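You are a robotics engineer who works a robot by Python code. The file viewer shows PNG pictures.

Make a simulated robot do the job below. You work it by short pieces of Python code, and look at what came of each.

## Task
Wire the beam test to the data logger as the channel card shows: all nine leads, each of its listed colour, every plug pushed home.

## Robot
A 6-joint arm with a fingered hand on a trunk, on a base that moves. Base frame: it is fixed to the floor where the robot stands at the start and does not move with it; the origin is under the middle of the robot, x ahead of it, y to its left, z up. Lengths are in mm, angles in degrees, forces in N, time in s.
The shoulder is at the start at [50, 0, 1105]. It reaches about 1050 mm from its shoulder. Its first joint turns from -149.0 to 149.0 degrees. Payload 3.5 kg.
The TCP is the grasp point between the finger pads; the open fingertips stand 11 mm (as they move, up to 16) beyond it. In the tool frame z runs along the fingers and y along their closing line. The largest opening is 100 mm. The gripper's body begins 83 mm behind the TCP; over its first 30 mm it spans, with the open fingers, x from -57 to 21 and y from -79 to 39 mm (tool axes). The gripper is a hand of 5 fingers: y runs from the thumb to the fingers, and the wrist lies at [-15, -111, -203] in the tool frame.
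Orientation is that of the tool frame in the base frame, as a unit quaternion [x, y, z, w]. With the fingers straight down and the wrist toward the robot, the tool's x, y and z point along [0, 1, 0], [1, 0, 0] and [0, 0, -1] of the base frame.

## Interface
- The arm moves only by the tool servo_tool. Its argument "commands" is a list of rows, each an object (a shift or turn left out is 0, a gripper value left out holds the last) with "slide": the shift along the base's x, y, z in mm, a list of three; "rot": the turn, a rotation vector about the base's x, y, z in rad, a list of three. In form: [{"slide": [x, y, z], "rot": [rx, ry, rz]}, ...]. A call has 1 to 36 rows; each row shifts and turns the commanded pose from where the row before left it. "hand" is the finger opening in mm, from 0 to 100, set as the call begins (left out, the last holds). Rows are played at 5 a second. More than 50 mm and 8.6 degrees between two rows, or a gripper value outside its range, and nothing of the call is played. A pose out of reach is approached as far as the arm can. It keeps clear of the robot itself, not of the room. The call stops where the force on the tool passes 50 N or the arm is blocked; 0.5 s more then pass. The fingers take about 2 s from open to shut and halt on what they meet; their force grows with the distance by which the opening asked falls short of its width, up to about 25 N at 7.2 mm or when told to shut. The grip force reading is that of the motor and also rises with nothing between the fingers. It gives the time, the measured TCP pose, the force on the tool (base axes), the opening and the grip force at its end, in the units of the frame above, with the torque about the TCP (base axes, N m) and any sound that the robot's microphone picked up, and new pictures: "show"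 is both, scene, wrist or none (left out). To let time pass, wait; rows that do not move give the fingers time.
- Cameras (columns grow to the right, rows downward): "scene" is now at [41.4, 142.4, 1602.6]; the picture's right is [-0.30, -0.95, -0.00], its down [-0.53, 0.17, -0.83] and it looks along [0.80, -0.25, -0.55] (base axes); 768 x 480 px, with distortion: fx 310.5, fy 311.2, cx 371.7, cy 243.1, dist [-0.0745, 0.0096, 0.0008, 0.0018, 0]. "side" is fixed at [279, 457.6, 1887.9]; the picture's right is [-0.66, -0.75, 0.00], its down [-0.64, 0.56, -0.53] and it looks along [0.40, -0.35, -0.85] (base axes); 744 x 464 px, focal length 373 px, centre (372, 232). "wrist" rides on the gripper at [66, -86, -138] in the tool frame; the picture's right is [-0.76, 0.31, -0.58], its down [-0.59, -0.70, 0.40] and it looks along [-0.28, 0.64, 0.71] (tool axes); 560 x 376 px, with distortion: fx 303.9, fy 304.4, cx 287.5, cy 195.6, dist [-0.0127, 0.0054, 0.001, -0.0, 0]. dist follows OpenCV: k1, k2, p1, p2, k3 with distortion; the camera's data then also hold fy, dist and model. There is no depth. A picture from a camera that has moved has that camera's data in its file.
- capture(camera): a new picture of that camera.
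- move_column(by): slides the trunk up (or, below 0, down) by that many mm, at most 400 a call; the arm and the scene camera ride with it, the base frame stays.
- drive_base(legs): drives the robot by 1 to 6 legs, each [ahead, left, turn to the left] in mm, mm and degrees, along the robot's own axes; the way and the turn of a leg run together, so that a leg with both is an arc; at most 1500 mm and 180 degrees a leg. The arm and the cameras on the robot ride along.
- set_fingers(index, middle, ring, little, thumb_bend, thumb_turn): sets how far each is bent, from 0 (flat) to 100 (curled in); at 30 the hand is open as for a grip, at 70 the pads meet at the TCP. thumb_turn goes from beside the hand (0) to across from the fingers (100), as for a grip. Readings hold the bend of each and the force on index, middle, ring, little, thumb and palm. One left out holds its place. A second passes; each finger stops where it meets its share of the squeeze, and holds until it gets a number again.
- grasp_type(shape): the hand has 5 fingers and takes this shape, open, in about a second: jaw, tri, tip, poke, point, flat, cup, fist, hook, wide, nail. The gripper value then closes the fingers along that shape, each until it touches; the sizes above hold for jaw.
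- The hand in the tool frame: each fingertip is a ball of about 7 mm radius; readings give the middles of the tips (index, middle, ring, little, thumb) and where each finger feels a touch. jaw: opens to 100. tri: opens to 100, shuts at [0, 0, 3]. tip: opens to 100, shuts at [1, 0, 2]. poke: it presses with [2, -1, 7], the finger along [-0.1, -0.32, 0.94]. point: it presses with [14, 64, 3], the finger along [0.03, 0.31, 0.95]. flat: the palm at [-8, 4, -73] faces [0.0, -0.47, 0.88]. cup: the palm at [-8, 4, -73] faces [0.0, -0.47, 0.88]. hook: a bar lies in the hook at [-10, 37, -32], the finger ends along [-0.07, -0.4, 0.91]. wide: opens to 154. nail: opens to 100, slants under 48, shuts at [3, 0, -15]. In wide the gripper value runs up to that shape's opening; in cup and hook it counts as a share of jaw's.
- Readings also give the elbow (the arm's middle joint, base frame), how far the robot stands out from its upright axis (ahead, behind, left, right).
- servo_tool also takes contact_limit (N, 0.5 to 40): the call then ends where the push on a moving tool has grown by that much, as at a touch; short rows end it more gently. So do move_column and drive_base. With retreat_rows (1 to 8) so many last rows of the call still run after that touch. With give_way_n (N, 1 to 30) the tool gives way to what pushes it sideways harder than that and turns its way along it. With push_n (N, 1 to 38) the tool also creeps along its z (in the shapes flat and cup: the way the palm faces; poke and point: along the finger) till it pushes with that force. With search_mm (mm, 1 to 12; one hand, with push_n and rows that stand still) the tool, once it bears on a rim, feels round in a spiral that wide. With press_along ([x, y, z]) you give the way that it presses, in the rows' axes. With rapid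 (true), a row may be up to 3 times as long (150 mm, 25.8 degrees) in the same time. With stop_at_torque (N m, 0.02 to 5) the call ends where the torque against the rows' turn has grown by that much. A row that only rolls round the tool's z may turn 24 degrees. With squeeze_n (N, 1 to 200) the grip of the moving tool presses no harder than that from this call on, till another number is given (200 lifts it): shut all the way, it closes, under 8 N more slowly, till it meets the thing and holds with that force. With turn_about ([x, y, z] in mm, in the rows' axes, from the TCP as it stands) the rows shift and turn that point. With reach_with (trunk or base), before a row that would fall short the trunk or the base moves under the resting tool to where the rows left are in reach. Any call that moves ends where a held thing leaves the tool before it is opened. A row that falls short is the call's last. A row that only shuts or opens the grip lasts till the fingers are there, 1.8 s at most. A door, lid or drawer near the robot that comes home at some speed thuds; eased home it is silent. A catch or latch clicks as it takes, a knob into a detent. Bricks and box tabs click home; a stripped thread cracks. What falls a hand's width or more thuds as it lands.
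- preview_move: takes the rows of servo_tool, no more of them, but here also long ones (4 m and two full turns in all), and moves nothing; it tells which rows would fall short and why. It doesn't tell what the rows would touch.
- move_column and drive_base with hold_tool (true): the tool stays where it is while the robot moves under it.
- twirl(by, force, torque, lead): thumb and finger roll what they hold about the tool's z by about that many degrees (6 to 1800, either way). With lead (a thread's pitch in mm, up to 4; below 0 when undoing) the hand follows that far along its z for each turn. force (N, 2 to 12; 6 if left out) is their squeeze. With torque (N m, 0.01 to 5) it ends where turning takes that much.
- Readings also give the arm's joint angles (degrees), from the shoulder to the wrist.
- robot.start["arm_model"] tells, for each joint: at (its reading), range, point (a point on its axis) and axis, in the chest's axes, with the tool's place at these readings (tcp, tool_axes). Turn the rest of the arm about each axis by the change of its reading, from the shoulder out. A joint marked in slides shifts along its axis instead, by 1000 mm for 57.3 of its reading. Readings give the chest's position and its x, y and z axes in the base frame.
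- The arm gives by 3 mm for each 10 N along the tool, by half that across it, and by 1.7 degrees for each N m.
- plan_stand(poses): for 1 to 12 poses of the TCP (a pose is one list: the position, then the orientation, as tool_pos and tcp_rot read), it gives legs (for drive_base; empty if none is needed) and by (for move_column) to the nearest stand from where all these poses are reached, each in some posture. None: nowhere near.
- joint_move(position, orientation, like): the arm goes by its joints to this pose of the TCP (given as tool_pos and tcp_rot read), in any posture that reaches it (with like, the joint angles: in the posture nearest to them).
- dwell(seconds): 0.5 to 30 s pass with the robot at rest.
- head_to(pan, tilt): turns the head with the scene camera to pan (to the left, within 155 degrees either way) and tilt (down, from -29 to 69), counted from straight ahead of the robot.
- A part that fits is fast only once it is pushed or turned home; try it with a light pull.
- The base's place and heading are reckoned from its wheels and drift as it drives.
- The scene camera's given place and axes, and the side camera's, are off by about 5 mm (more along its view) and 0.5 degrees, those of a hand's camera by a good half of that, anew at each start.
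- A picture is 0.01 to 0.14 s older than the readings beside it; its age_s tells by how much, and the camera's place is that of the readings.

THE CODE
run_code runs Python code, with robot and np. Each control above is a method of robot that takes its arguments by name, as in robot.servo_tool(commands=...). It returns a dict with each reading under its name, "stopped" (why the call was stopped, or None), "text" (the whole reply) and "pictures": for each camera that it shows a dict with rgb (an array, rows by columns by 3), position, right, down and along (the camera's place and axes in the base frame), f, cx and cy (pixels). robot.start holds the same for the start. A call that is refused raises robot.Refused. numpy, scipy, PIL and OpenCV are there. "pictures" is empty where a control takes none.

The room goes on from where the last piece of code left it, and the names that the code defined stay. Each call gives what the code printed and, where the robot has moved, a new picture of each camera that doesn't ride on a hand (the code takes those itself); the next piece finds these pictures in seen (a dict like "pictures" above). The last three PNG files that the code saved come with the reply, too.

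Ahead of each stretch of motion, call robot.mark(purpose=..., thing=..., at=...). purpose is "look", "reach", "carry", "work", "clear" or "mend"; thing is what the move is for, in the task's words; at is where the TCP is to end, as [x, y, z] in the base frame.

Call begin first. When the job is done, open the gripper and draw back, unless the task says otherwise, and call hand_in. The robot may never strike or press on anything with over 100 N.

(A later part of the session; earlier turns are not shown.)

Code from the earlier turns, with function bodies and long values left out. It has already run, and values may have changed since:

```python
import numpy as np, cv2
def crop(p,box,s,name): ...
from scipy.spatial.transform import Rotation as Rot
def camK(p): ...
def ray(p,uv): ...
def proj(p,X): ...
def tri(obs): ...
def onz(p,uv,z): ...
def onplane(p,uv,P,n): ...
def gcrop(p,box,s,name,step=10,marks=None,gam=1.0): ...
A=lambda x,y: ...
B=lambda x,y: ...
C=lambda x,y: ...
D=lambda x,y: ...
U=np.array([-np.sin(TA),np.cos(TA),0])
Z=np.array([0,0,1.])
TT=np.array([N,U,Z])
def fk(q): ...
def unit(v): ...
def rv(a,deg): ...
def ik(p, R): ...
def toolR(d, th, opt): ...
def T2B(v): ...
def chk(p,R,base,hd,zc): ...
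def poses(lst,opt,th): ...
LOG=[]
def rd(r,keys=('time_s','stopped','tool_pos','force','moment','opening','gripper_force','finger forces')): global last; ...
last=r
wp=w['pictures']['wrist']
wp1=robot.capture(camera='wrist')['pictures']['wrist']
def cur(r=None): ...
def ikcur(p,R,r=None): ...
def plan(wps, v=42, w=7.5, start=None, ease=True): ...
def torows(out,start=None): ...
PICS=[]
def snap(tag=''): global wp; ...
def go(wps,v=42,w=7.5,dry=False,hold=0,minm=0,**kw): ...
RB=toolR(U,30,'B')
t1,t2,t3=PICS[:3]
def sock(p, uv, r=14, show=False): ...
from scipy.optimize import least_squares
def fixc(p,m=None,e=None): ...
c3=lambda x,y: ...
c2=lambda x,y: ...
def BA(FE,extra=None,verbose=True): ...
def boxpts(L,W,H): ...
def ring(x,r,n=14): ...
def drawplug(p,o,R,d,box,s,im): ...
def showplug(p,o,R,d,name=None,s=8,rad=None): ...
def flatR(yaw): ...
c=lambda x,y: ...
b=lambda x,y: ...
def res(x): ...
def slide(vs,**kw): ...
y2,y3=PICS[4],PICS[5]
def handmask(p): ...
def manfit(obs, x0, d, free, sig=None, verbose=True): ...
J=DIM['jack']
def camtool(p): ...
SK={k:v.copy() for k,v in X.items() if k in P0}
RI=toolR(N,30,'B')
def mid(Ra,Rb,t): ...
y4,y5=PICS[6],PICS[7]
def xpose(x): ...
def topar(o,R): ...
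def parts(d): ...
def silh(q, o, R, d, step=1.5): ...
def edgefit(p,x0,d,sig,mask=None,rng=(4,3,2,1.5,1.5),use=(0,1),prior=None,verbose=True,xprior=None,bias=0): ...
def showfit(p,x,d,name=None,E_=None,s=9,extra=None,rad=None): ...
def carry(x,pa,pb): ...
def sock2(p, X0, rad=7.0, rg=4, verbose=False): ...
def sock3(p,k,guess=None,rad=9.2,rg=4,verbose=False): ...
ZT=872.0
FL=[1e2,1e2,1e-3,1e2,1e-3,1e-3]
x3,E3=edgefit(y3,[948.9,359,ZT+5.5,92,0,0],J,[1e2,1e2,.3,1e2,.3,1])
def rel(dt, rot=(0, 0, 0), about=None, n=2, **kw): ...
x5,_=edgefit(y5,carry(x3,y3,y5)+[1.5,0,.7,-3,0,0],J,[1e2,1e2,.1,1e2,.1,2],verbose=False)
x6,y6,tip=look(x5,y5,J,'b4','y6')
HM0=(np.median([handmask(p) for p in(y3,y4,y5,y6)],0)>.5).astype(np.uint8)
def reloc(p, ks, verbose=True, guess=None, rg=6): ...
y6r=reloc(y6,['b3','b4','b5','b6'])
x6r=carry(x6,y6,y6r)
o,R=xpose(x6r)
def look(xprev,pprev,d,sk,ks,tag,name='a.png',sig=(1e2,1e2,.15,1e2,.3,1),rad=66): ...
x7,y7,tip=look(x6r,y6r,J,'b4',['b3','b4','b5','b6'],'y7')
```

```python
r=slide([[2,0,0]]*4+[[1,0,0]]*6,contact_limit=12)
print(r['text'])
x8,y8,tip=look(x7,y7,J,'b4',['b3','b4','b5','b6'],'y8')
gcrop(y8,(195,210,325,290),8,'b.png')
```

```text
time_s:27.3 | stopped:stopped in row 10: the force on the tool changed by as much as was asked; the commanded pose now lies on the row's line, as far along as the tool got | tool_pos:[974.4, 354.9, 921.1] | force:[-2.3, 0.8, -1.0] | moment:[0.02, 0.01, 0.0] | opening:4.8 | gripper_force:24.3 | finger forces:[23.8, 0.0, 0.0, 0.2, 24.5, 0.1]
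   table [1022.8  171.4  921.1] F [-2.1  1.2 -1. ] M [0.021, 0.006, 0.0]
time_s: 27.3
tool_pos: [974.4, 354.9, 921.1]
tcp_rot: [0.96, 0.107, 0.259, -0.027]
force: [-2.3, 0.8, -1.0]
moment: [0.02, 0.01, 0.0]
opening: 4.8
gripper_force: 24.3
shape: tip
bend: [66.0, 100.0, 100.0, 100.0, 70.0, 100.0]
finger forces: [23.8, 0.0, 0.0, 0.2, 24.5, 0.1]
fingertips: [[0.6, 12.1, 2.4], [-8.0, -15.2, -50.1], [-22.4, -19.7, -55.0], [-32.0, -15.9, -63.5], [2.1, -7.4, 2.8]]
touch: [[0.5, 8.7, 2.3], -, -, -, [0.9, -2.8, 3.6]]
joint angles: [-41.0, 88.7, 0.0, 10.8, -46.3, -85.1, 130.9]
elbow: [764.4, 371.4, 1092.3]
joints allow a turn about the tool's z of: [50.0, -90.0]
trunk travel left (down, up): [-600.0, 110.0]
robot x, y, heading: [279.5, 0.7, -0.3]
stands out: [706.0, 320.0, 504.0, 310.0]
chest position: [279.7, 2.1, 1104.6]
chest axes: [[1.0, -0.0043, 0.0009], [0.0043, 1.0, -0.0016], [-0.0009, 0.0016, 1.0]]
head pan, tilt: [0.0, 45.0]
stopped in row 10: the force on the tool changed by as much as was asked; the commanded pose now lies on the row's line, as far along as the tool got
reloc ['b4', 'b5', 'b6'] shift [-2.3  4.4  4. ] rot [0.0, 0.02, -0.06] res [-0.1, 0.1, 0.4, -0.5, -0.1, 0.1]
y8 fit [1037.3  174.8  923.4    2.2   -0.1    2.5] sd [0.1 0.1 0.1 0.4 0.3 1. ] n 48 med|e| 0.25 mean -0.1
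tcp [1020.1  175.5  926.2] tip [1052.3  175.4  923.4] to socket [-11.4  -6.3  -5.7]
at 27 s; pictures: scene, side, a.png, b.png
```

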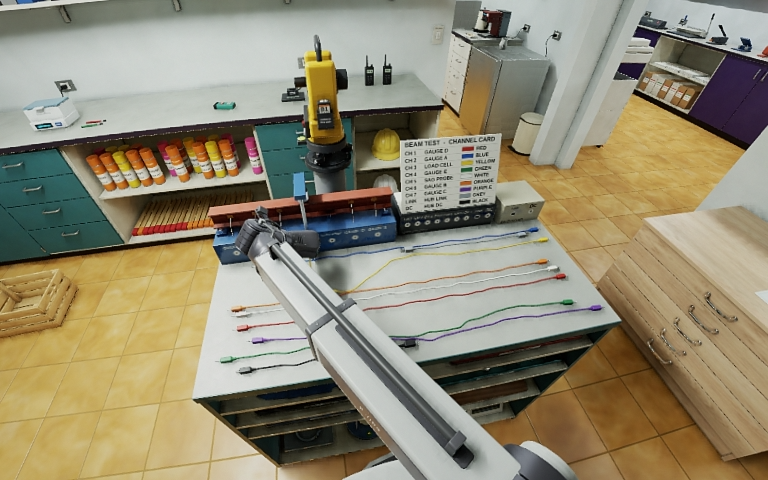

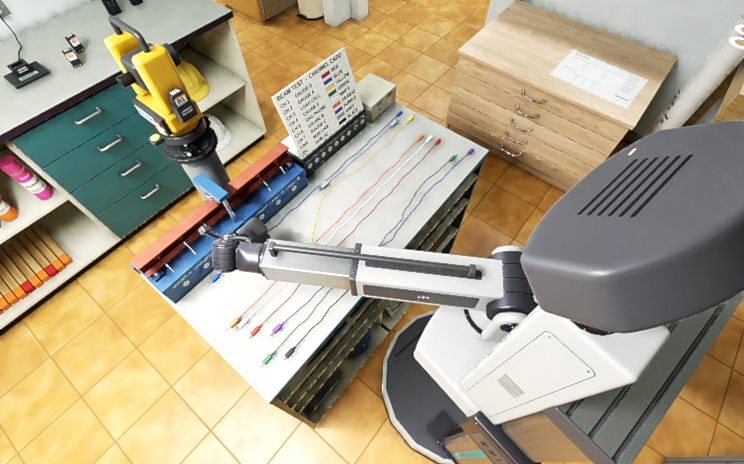

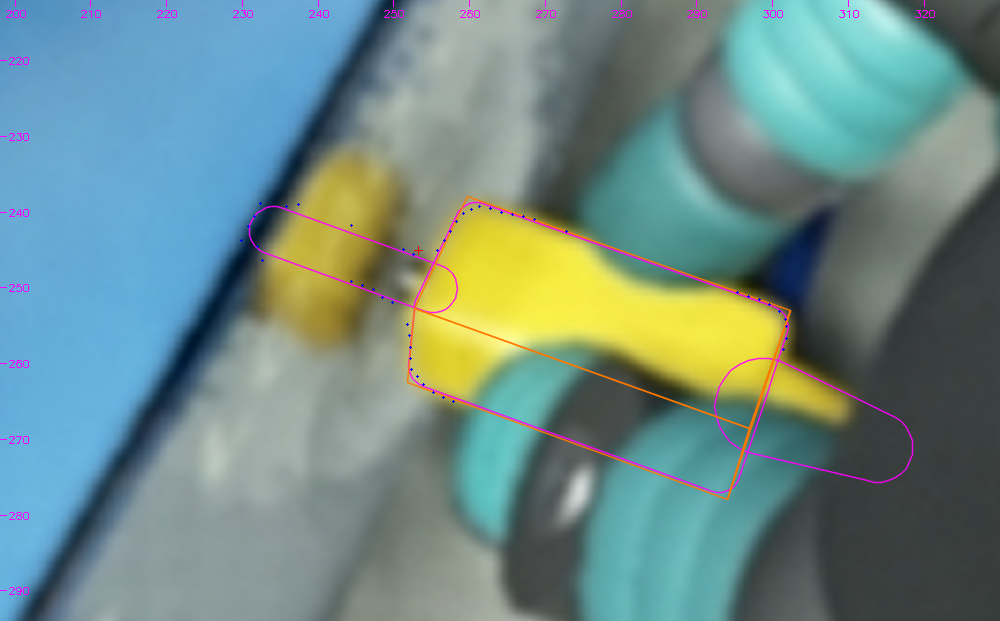

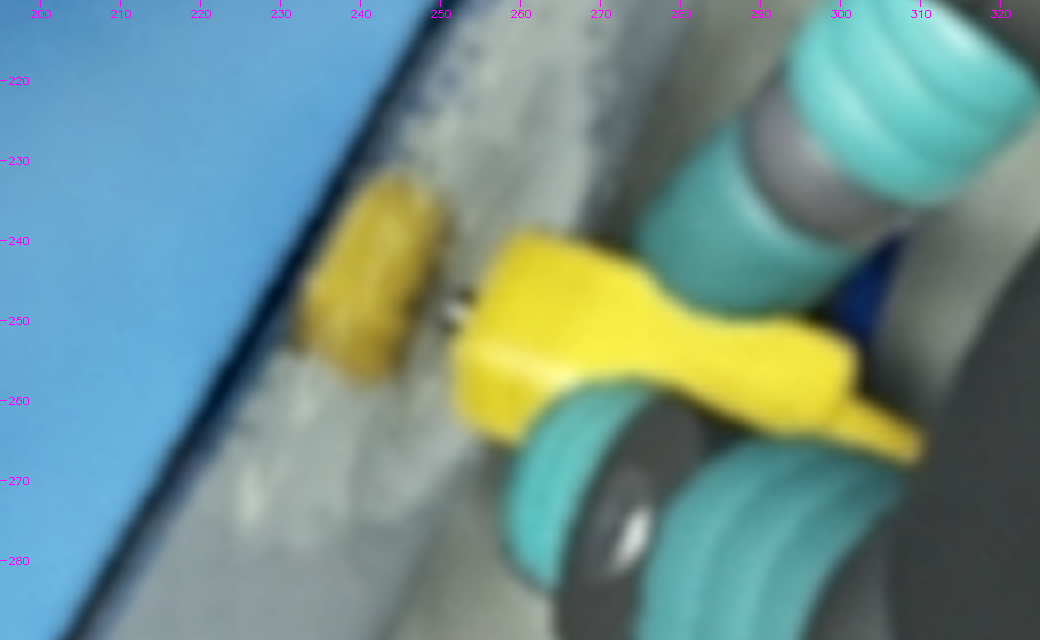

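```python
r=slide([[1,0,0]]*10,contact_limit=18)
print([l for l in r['text'].split('\n') if 'sound' in l or 'click' in l or 'touch' in l])
y9=snap('y9');gcrop(y9,(195,210,325,290),8,'b.png')
```

```text
time_s:29.8 | stopped:None | tool_pos:[980.8, 356.3, 922.6] | force:[-15.7, -1.5, 3.1] | moment:[0.03, 0.03, -0.14] | opening:4.4 | gripper_force:25.3 | finger forces:[24.4, 0.0, 0.0, 0.1, 26.5, 0.1]
   table [1029.3  171.6  922.6] F [-15.7   1.4   3.1] M [0.035, 0.024, -0.14]
['touch: [[0.7, 9.0, 3.0], -, -, -, [-1.9, -2.5, 1.7]]']
at 30 s; pictures: scene, side, b.png
```

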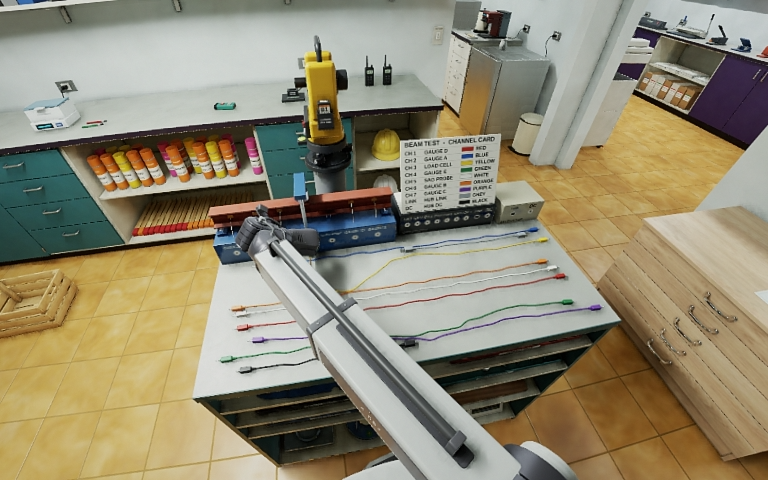

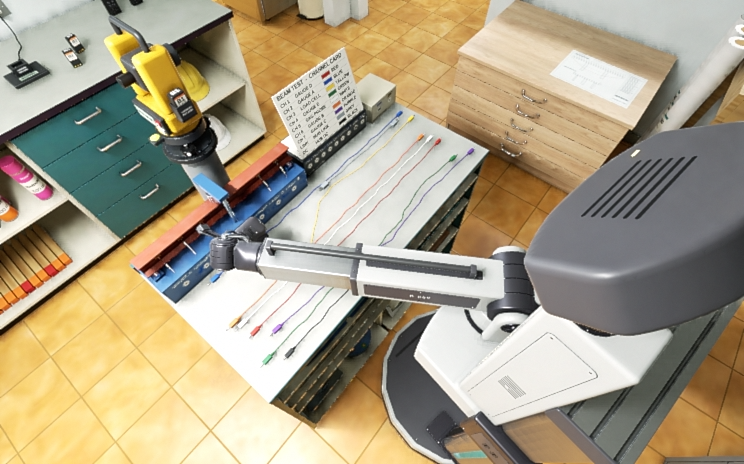

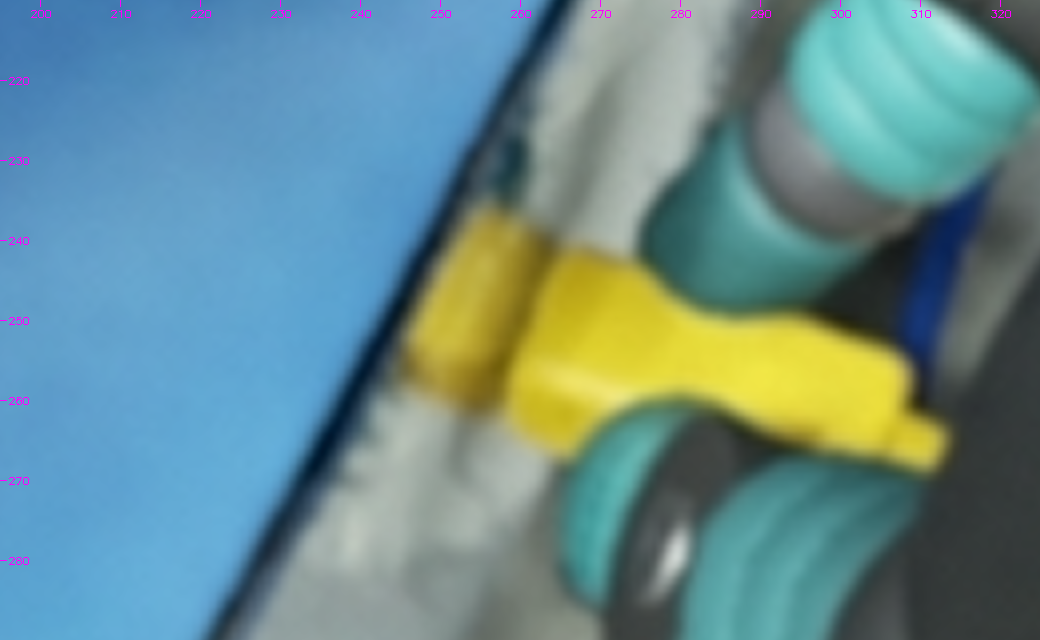

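```python
r=slide([[-3.5,0,0],[-3.5,0,0],[-2.5,0,0],[0,0,0],[0,0,0]]);print(r['text'])
y10=snap('y10');gcrop(y10,(195,210,325,290),8,'b.png')
```

```text
time_s:30.8 | stopped:None | tool_pos:[977.7, 355.3, 920.6] | force:[5.2, 2.4, 1.0] | moment:[-0.01, -0.01, -0.03] | opening:3.9 | gripper_force:24.7 | finger forces:[24.1, 0.1, 0.0, 0.0, 25.7, 0.1]
   table [1026.1  171.2  920.6] F [5.6 1.4 1. ] M [-0.012, -0.008, -0.03]
time_s: 30.8
tool_pos: [977.7, 355.3, 920.6]
tcp_rot: [0.959, 0.108, 0.26, -0.027]
force: [5.2, 2.4, 1.0]
mean force: [4.29, 2.6, 1.83]
moment: [-0.01, -0.01, -0.03]
opening: 3.9
gripper_force: 24.7
shape: tip
bend: [66.0, 100.0, 100.0, 100.0, 70.0, 100.0]
finger forces: [24.1, 0.1, 0.0, 0.0, 25.7, 0.1]
fingertips: [[1.6, 12.5, 4.3], [-8.0, -15.2, -50.1], [-22.4, -19.7, -55.0], [-32.0, -15.9, -63.5], [-1.3, -7.8, 3.4]]
touch: [[1.1, 9.7, 3.0], -, -, -, [0.5, -3.4, 2.6]]
joint angles: [-40.9, 88.6, 0.0, 11.0, -46.4, -84.8, 131.0]
elbow: [764.6, 372.8, 1090.7]
joints allow a turn about the tool's z of: [50.0, -90.0]
trunk travel left (down, up): [-600.0, 110.0]
robot x, y, heading: [279.5, 0.7, -0.3]
stands out: [710.0, 320.0, 504.0, 310.0]
chest position: [281.0, 2.8, 1104.1]
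chest axes: [[1.0, -0.0043, 0.0005], [0.0043, 1.0, -0.0018], [-0.0005, 0.0018, 1.0]]
head pan, tilt: [0.0, 45.0]
at 31 s; pictures: scene, side, b.png
```

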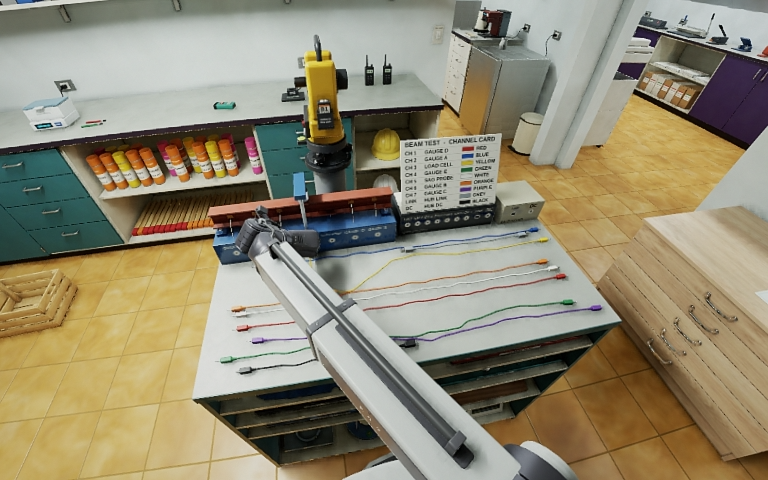

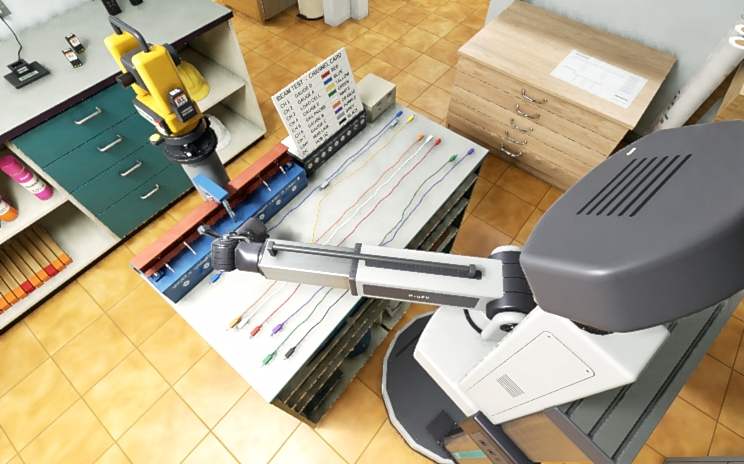

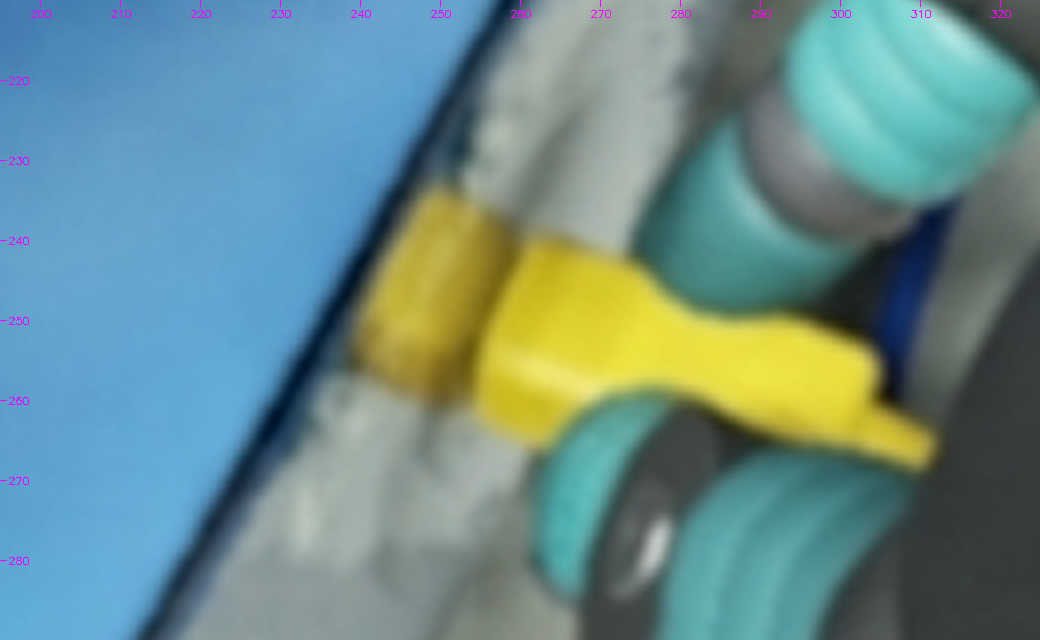

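```python
def toolpt(p,uv,x):
    tp,tR=camtool(p);P=onplane(fixc(p),uv,tp+tR[:,0]*x,tR[:,0]);return tR.T@(P-tp)
print(wp1['r']['fingertips'] if 'r' in wp1 else '')
wp1['r']=LOG[1]
for nm,p,l in(('28',t3,{'tip':(290,231),'dip':(299,219),'pip':(320,195),'mcp':(378,150),'mcp top':(395,124)}),('100',wp1,{'tip':(307,190),'dip':(313,186),'pip':(328,170)})):
    print(nm,p['r']['fingertips'][0])
    for k,uv in l.items():
        print(k,[toolpt(p,uv,x) for x in(0,5,10,15)])
xb,E_=edgefit(t2,[1012,334,ZT+5.6,90,0,0],J,FL);showfit(t2,xb,J,'a.png',E_,s=14)
s1=robot.capture(camera='scene')['pictures']['scene'];gcrop(s1,(220,210,400,320),6,'b.png')
```

```text
28 [-0.2, 20.5, 4.1]
tip [array([ 0. , 22.7,  5.2]), array([ 5. , 14.9, -5.3]), array([ 10. ,   7.2, -15.8]), array([ 15. ,  -0.6, -26.3])]
dip [array([ 0. , 30. , -0.6]), array([  5. ,  21.7, -10.6]), array([ 10. ,  13.4, -20.7]), array([ 15. ,   5.1, -30.8])]
pip [array([  0. ,  42.6, -15.8]), array([  5. ,  33.3, -24.8]), array([ 10. ,  24.1, -33.7]), array([ 15. ,  14.9, -42.7])]
mcp [array([  0. ,  52.1, -59.4]), array([  5. ,  42.1, -65.1]), array([ 10. ,  32.2, -70.8]), array([ 15. ,  22.3, -76.6])]
mcp top [array([ -0. ,  67.5, -68.7]), array([  5. ,  56.5, -73.7]), array([ 10. ,  45.4, -78.8]), array([ 15. ,  34.3, -83.8])]
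100 [0.7, 54.3, 0.3]
tip [array([-0. , 58.5,  3.8]), array([ 5. , 48.1, -6.6]), array([ 10. ,  37.7, -17. ]), array([ 15. ,  27.3, -27.4])]
dip [array([ 0. , 58.6, -2.7]), array([  5. ,  48.2, -12.6]), array([ 10. ,  37.8, -22.5]), array([ 15. ,  27.4, -32.4])]
pip [array([ -0. ,  66.6, -15.1]), array([  5. ,  55.6, -24.1]), array([ 10. ,  44.6, -33.1]), array([ 15. ,  33.6, -42.1])]
t2 fit [1014.8  336.2  877.6   90.9   -0.     0. ] sd [0.2 0.3 0.  0.6 0.  0. ] n 48 med|e| 0.4 mean -0.26
at 31 s; pictures: a.png, b.png
```

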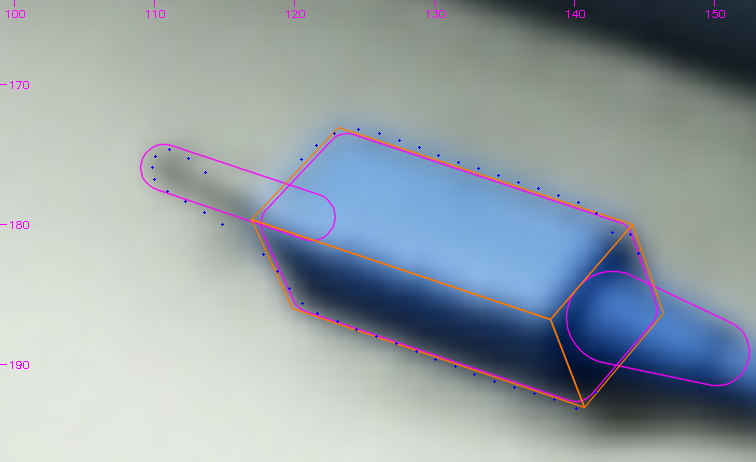

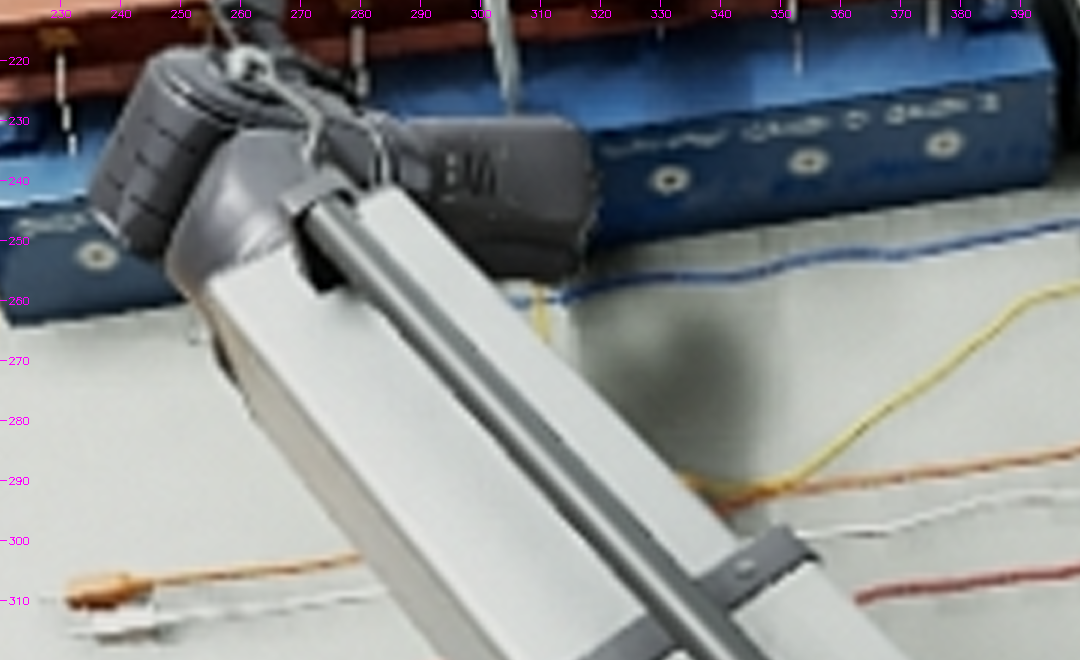

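```python
def here(): return TT@cur()[0]
robot.mark(purpose='clear',thing='yellow lead, left plug',at=list(T2B([1000,175,960])))
r=slide([[2,0,0],[0,0,0],[0,0,0],[0,0,0]],hand=24)
h=here()
go([(T2B(h+[-3,0,18]),RI),(T2B([995,190,965]),mid(RI,RB,.12))],v=25)
snap('y11');gcrop(wp,(0,0,560,376),2,'b.png',50)
RBb=rv(U,2.5)@RB
print(TT@RBb)
robot.mark(purpose='reach',thing='blue lead, left plug',at=list(T2B([981,321,885])))
go([(T2B([968,270,965]),mid(RI,RBb,.8)),(T2B([974,321,915]),RBb)],hand=85)
bl1=reloc(snap('bl1'),['b1','b2','b3']);gcrop(bl1,(0,0,560,376),2,'a.png',50);print(last['fingertips'],TT@camtool(bl1)[0])
```

```text
time_s:32.1 | stopped:None | tool_pos:[977.9, 355.9, 920.3] | force:[0.4, -0.1, 0.2] | moment:[-0.01, 0.01, 0.0] | opening:25.6 | gripper_force:0.1 | finger forces:[0.1, 0.0, 0.1, 0.0, 0.1, 0.1]
   table [1026.4  171.7  920.3] F [ 0.4 -0.2  0.2] M [-0.008, 0.012, 0.0]
time_s:33.4 | stopped:None | tool_pos:[943.4, 367.2, 965.4] | force:[1.0, 0.5, -0.1] | moment:[0.0, 0.02, 0.01] | opening:24.9 | gripper_force:0.1 | finger forces:[0.0, 0.0, 0.0, 0.0, 0.0, 0.1]
   table [994.5 189.1 965.4] err [-0.5 -0.9  0.4] [ 0.2  0.2 -0.1] F [ 1.1  0.3 -0.1]
[[ 0.   1.  -0. ]
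 [ 0.9 -0.   0.5]
 [ 0.5 -0.  -0.9]]
time_s:36.1 | stopped:None | tool_pos:[899.4, 492.6, 915.4] | force:[-0.1, -0.6, -0.5] | moment:[0.01, 0.03, -0.02] | opening:88.9 | gripper_force:0.0 | finger forces:[0.0, 0.0, 0.0, 0.0, 0.0, 0.1]
   table [974.1 320.4 915.4] err [ 0.1 -0.6  0.4] [ 0.  -0.4  0.3] F [-0.2 -0.6 -0.5]
reloc ['b1'] shift [ 0.  -0.3 -0.1] rot [-0.01, 0.0, -0.01] res [0.0, 0.0]
[[0.2, 49.3, 0.5], [-9.5, -12.3, -33.2], [-24.2, -17.7, -41.3], [-32.8, -15.9, -49.1], [-0.5, -50.3, 2.8]] [974.  321.3 915.9]
at 36 s; pictures: scene, side, b.png, a.png
```

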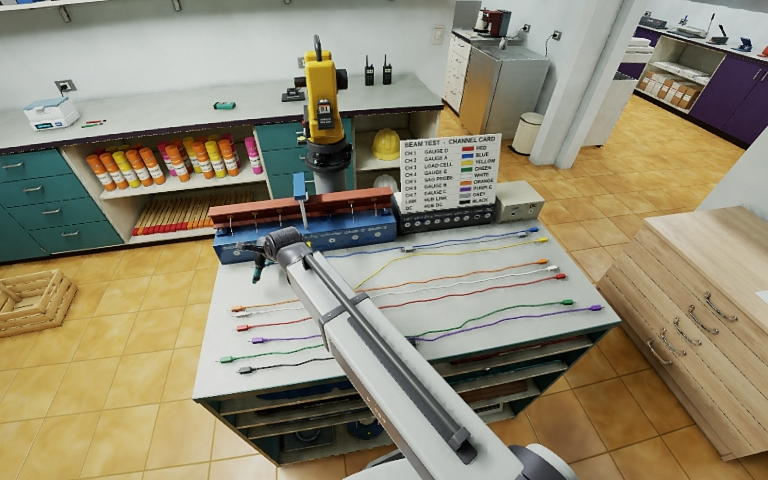

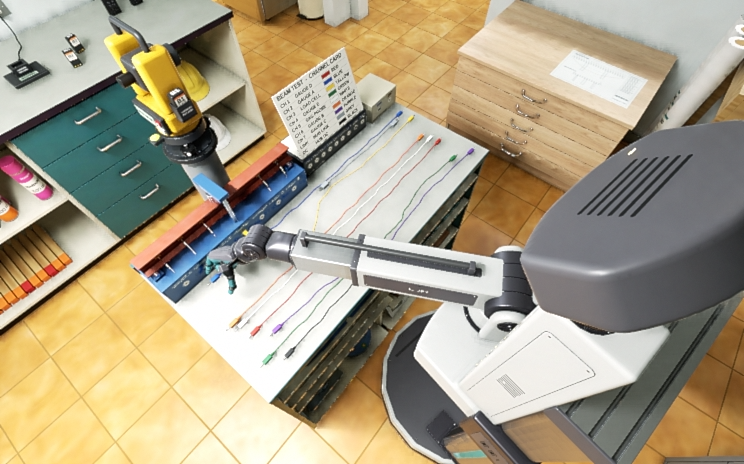

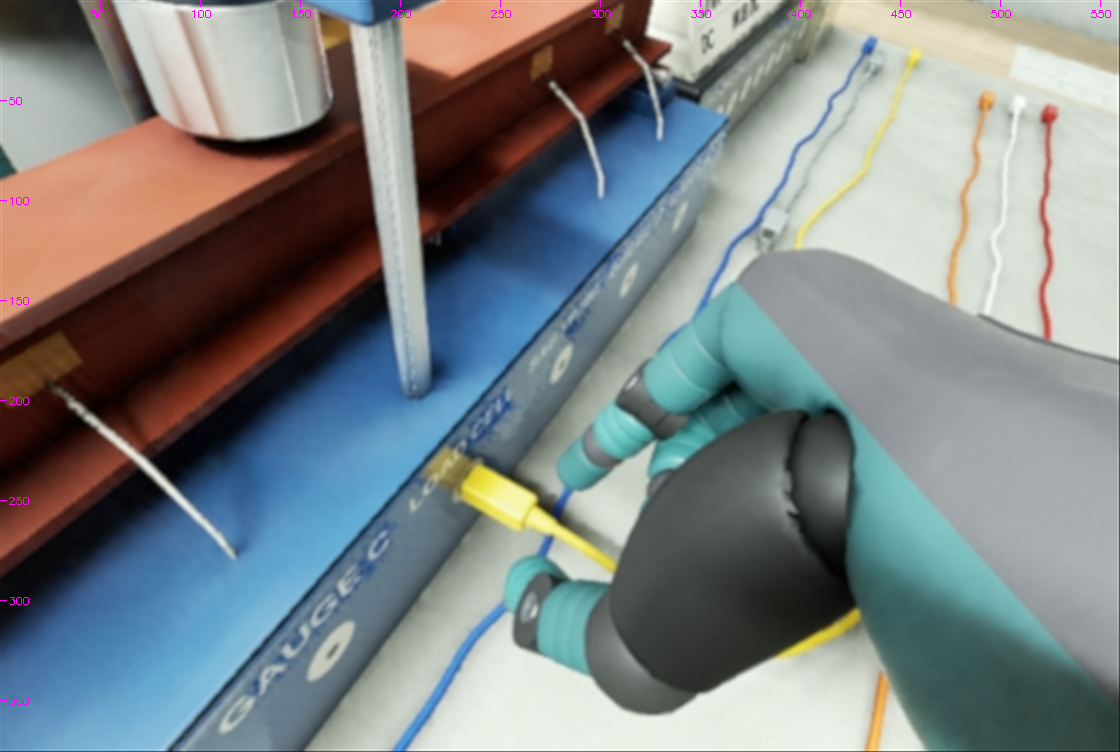

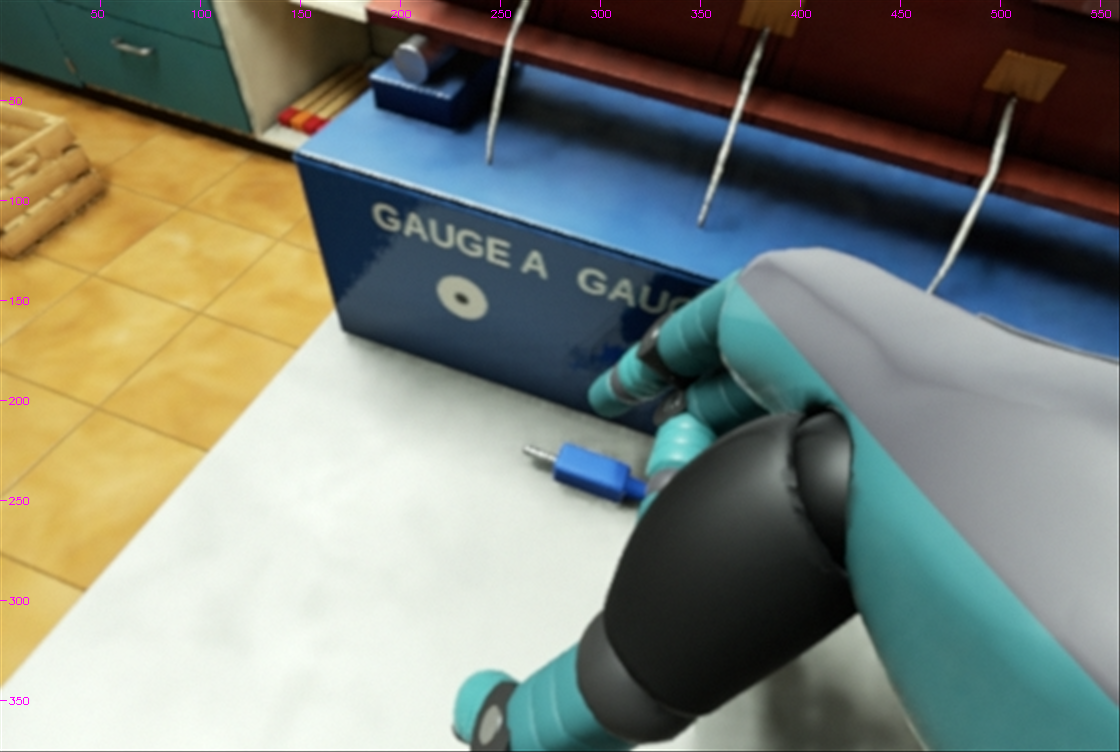

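```python
y11=[p for p in PICS if p['tag']=='y11'][0];y11r=reloc(y11,['b3','b5','b6','b7'])
xx,E_=edgefit(y11r,np.r_[TT@SK['b4'],0,0,0]+[-1,0,0,0,0,0],J,[1e2,1e2,.2,2,1,5],use=(0,));print('gap',(TT@SK['b4'])[0]-xx[0]);showfit(y11r,xx,J,'b.png',E_,s=14)
HMs=HM0.copy()
xb,E_=edgefit(bl1,xb,J,FL);showfit(bl1,xb,J,'a.png',E_,s=14)
tp,tR=camtool(bl1);print('index',TT@(tp+tR@np.array(last['fingertips'][0])))
```

```text
reloc ['b3', 'b5', 'b6', 'b7'] shift [ 0.2 -0.5 -0.6] rot [-0.01, -0.0, -0.02] res [0.0, -0.0, -0.1, 0.1, 0.0, -0.0, 0.0, 0.0]
y11 fit [1040.5  169.3  917.7    0.3   -0.6    8.6] sd [0.2 0.2 0.2 0.7 0.9 2.6] n 55 med|e| 0.2 mean -0.17
gap 0.4409671353853355
bl1 fit [1013.7  334.5  877.6   90.7   -0.     0. ] sd [0.1 0.1 0.  0.3 0.  0. ] n 77 med|e| 0.39 mean -0.23
index [1023.2  322.1  913.7]
at 36 s; pictures: b.png, a.png
```

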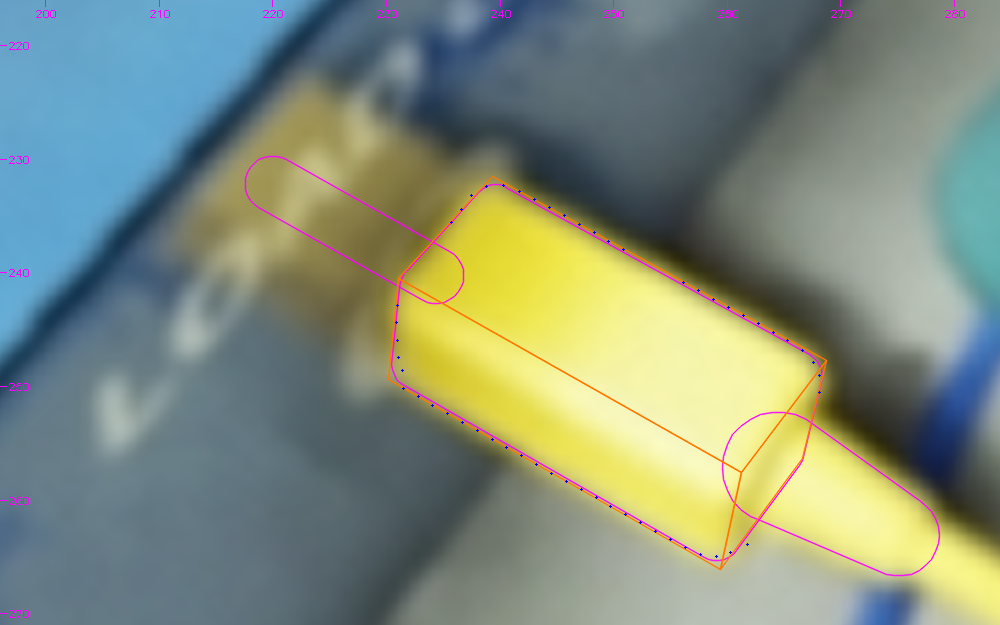

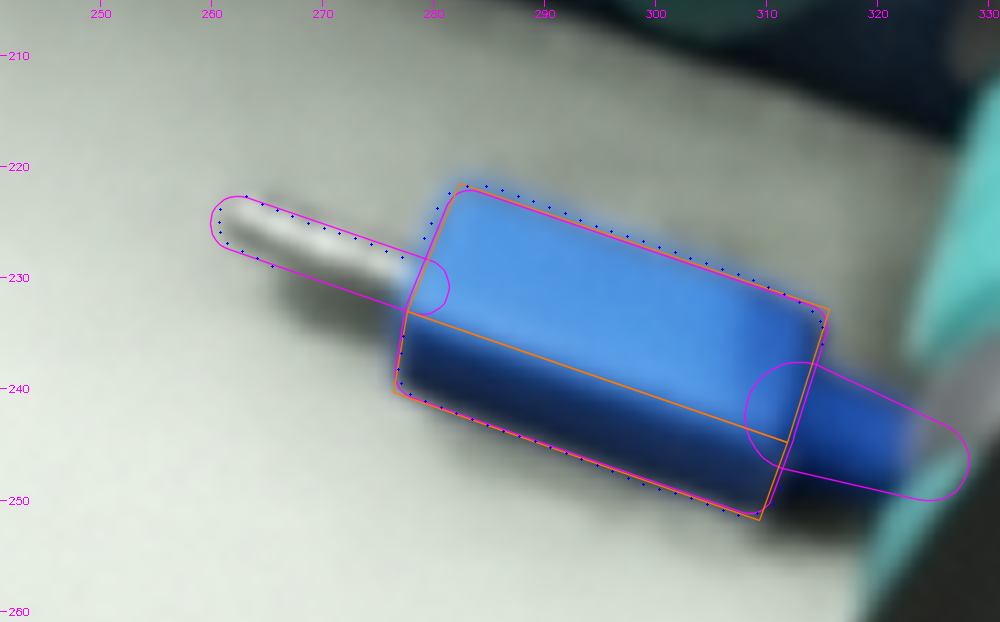

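```python
r=slide([[2.5,-1,-10],[1.8,-1,-10],[0,0,-6],[0,0,-4],[0,0,-2.5]],contact_limit=4)
bl2=reloc(snap('bl2'),['b1']);gcrop(bl2,(200,130,380,300),5,'b.png');tp,tR=camtool(bl2);print('index',TT@(tp+tR@np.array(last['fingertips'][0])))
if not r['stopped']:
    r=slide([[0,0,0]],hand=24)
    bl3=reloc(snap('bl3'),['b1']);gcrop(bl3,(200,190,340,330),7,'a.png');print(last['fingertips'])
```

```text
time_s:38.1 | stopped:None | tool_pos:[904.7, 493.3, 883.0] | force:[-0.5, 0.1, -0.6] | moment:[0.01, -0.02, -0.02] | opening:88.9 | gripper_force:0.0 | finger forces:[0.0, 0.0, 0.0, 0.1, 0.0, 0.0]
   table [979.4 320.2 883. ] F [-0.5  0.2 -0.6] M [0.006, -0.021, -0.02]
reloc ['b1'] shift [-0.3 -0.1 -0.5] rot [-0.01, 0.01, 0.0] res [-0.0, 0.0]
index [1027.7  320.1  880. ]
time_s:40.8 | stopped:None | tool_pos:[904.6, 493.2, 883.1] | force:[0.0, 0.5, 0.6] | moment:[0.01, 0.0, 0.0] | opening:13.2 | gripper_force:0.1 | finger forces:[0.1, 0.0, 0.0, 0.0, 0.0, 0.0]
   table [979.3 320.1 883.1] F [0.1 0.5 0.6] M [0.01, -0.002, 0.0]
reloc ['b1'] shift [-0.3 -0.1 -0.5] rot [-0.01, 0.01, 0.0] res [-0.0, 0.0]
[[1.2, 11.9, 2.7], [-9.0, -15.8, -39.9], [-22.6, -19.1, -47.7], [-31.0, -17.8, -58.2], [1.2, -15.9, 1.0]]
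at 41 s; pictures: scene, side, b.png, a.png
```

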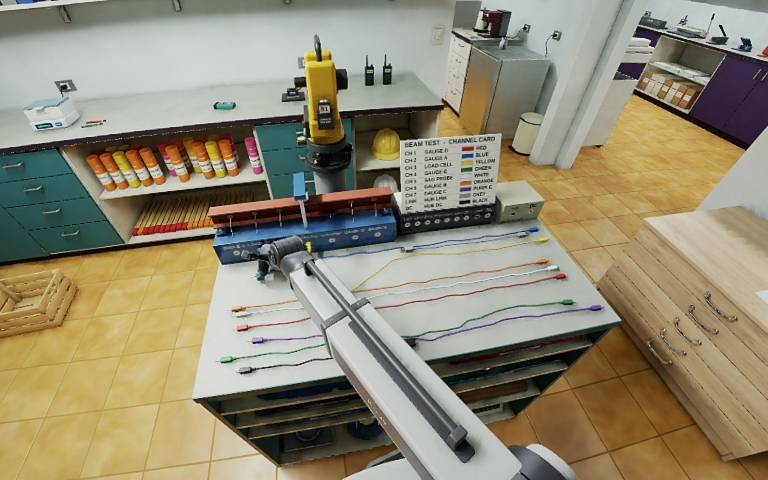

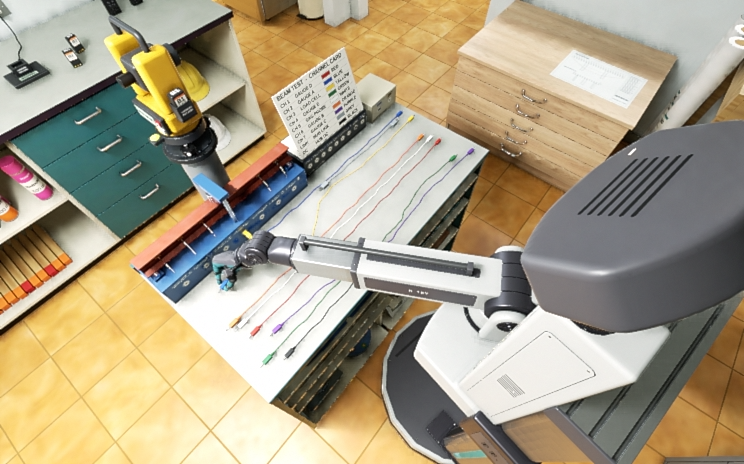

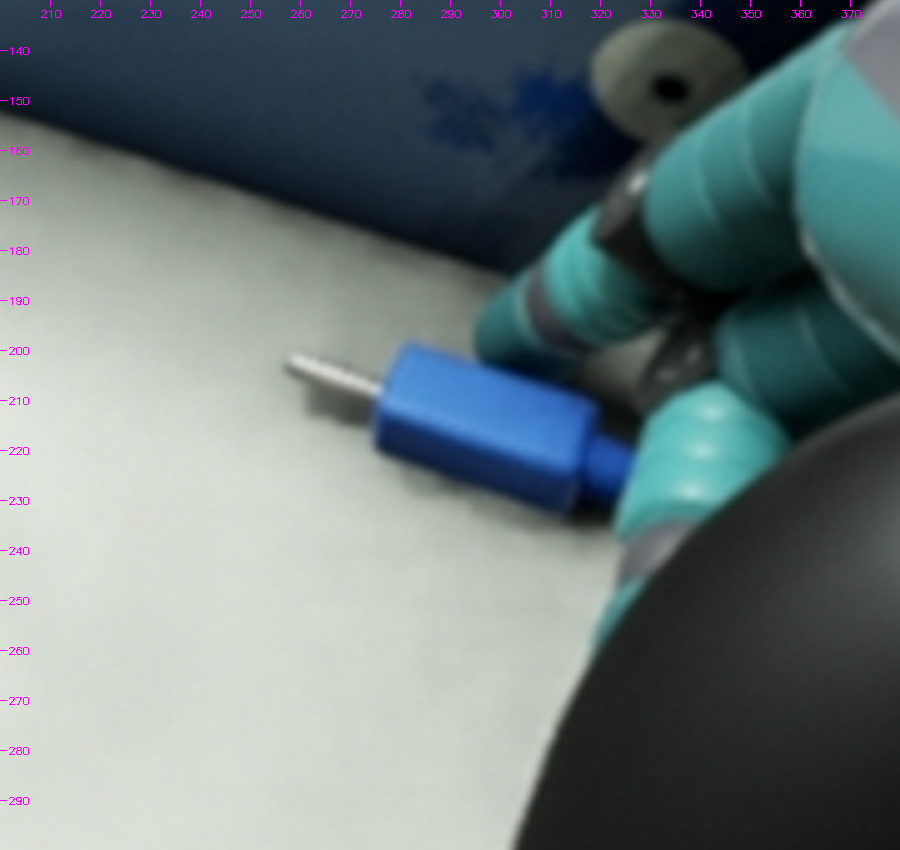

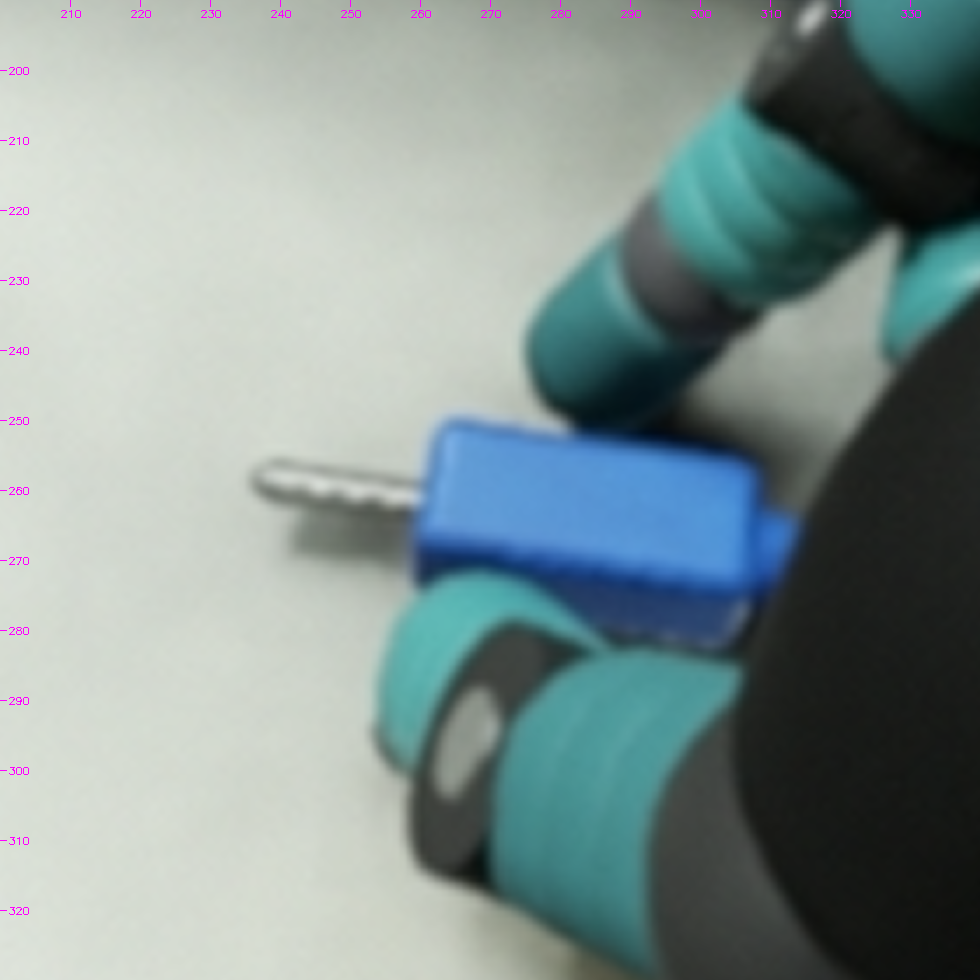

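```python
xb,E_=edgefit(bl3,[977,333,ZT+5.6,103,0,0],J,FL,rng=(6,4,3,2,1.5));showfit(bl3,xb,J,'b.png',E_)
o,R=xpose(xb);cen=o-13*R[:,0];tp,tR=camtool(bl3);print(TT@cen,TT@tp,tR.T@(cen-tp))
ft=np.array(last['fingertips']);print('tips',TT@(tp+tR@ft[0]),TT@(tp+tR@ft[4]))
```

```text
bl3 fit [976.3 331.2 877.6 109.6   0.   -0. ] sd [0.1 0.1 0.  0.2 0.  0. ] n 55 med|e| 0.42 mean 0.3
[980.7 318.9 877.6] [978.3 319.5 882.2] [-2.8  2.5  3.6]
tips [990.1 321.9 880. ] [962.4 321.  882.5]
at 41 s; pictures: b.png
```

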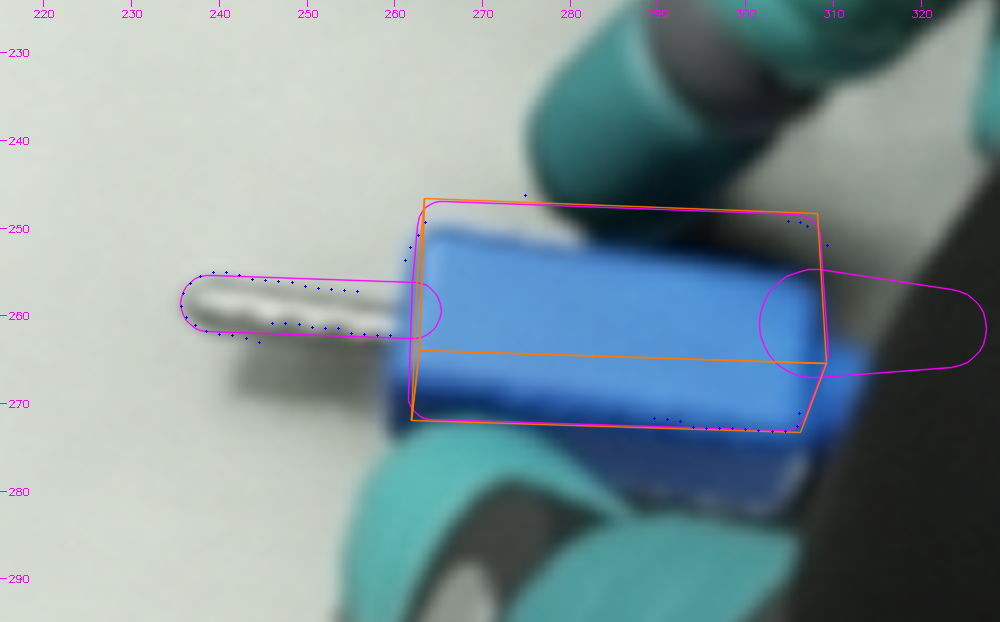

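```python
from scipy.optimize import minimize
HUE={'blue':(102,122,110),'yellow':(20,34,90),'orange':(7,20,110),'red':(-8,6,100),'green':(55,82,90),'purple':(125,150,70)}
def colmask(p,col):
    hsv=cv2.cvtColor(cv2.GaussianBlur(p['rgb'],(0,0),.6),cv2.COLOR_RGB2HSV).astype(int)
    a_,b_,s_=HUE[col];h=hsv[...,0];h=np.where(h>165,h-180,h)
    return ((h>=a_)&(h<=b_)&(hsv[...,1]>s_)&(hsv[...,2]>35)).astype(np.uint8)
def coarse(p,x0,d,col,span=12,yspan=20,free=(0,1,3)):
    q=fixc(p);cm=colmask(p,col).astype(np.float32);hm=(handmask(p)>0)&(cm==0);sc_=np.where(hm,0,np.where(cm>0,1.,-1.)).astype(np.float32)
    Bp=boxpts(d['L']-.8,d['W']-.8,d['H']-.8)-[.4,0,0];x0=np.array(x0,float)
    Sr=np.r_[ring(-d['L'],d['s0'],6),ring(-d['L']-d['sl'],d['s1'],6)]
    def mk(v):
        x=x0.copy();o,R=xpose(x0);cen=o-R[:,0]*d['L']/2+T2B([v[0],v[1],0]);R=rv(Z,v[2])@R;return topar(cen+R[:,0]*d['L']/2,R)
    def f(v):
        o,R=xpose(mk(v));uv=proj(q,o+np.r_[Bp,Sr]@R.T);a_=np.maximum(np.floor(uv.min(0)).astype(int)-1,0);b_=np.minimum(np.ceil(uv.max(0)).astype(int)+2,[560,376])
        if (b_<=a_).any(): return 0
        m=np.zeros(((b_[1]-a_[1])*2,(b_[0]-a_[0])*2),np.uint8)
        for w in(uv[:8],uv[8:]): cv2.fillConvexPoly(m,cv2.convexHull(np.round(((w-a_)*2+.5)*16).astype(np.int32)),1,cv2.LINE_8,4)
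        return -float((cv2.resize(m.astype(np.float32),tuple(map(int,b_-a_)),interpolation=cv2.INTER_AREA)*sc_[a_[1]:b_[1],a_[0]:b_[0]]).sum())
    G=[(i,j,k) for i in np.linspace(-span,span,7) for j in np.linspace(-span,span,7) for k in np.linspace(-yspan,yspan,3)]
    v=min(G,key=f);s=minimize(f,v,method='Nelder-Mead',options=dict(initial_simplex=np.array(v)+np.r_[np.zeros((1,3)),np.diag([2,2,6])],xatol=.1,fatol=.5))
    return mk(s.x)
xb=coarse(bl3,[977,333,ZT+5.6,103,0,0],J,'blue');print(xb)
xb,E_=edgefit(bl3,xb,J,FL,rng=(2,1.5,1.5));showfit(bl3,xb,J,'b.png',E_)
o,R=xpose(xb);cen=o-13*R[:,0];tp,tR=camtool(bl3);print(TT@cen,TT@tp,tR.T@(cen-tp))
```

```text
[974.  331.3 877.6 103.7  -0.    0. ]
bl3 fit [974.6 331.5 877.6 102.3  -0.   -0. ] sd [0.1 0.1 0.  0.2 0.  0. ] n 68 med|e| 0.18 mean -0.09
[977.4 318.8 877.6] [978.3 319.5 882.2] [-2.9 -0.7  3.7]
at 41 s; pictures: b.png
```

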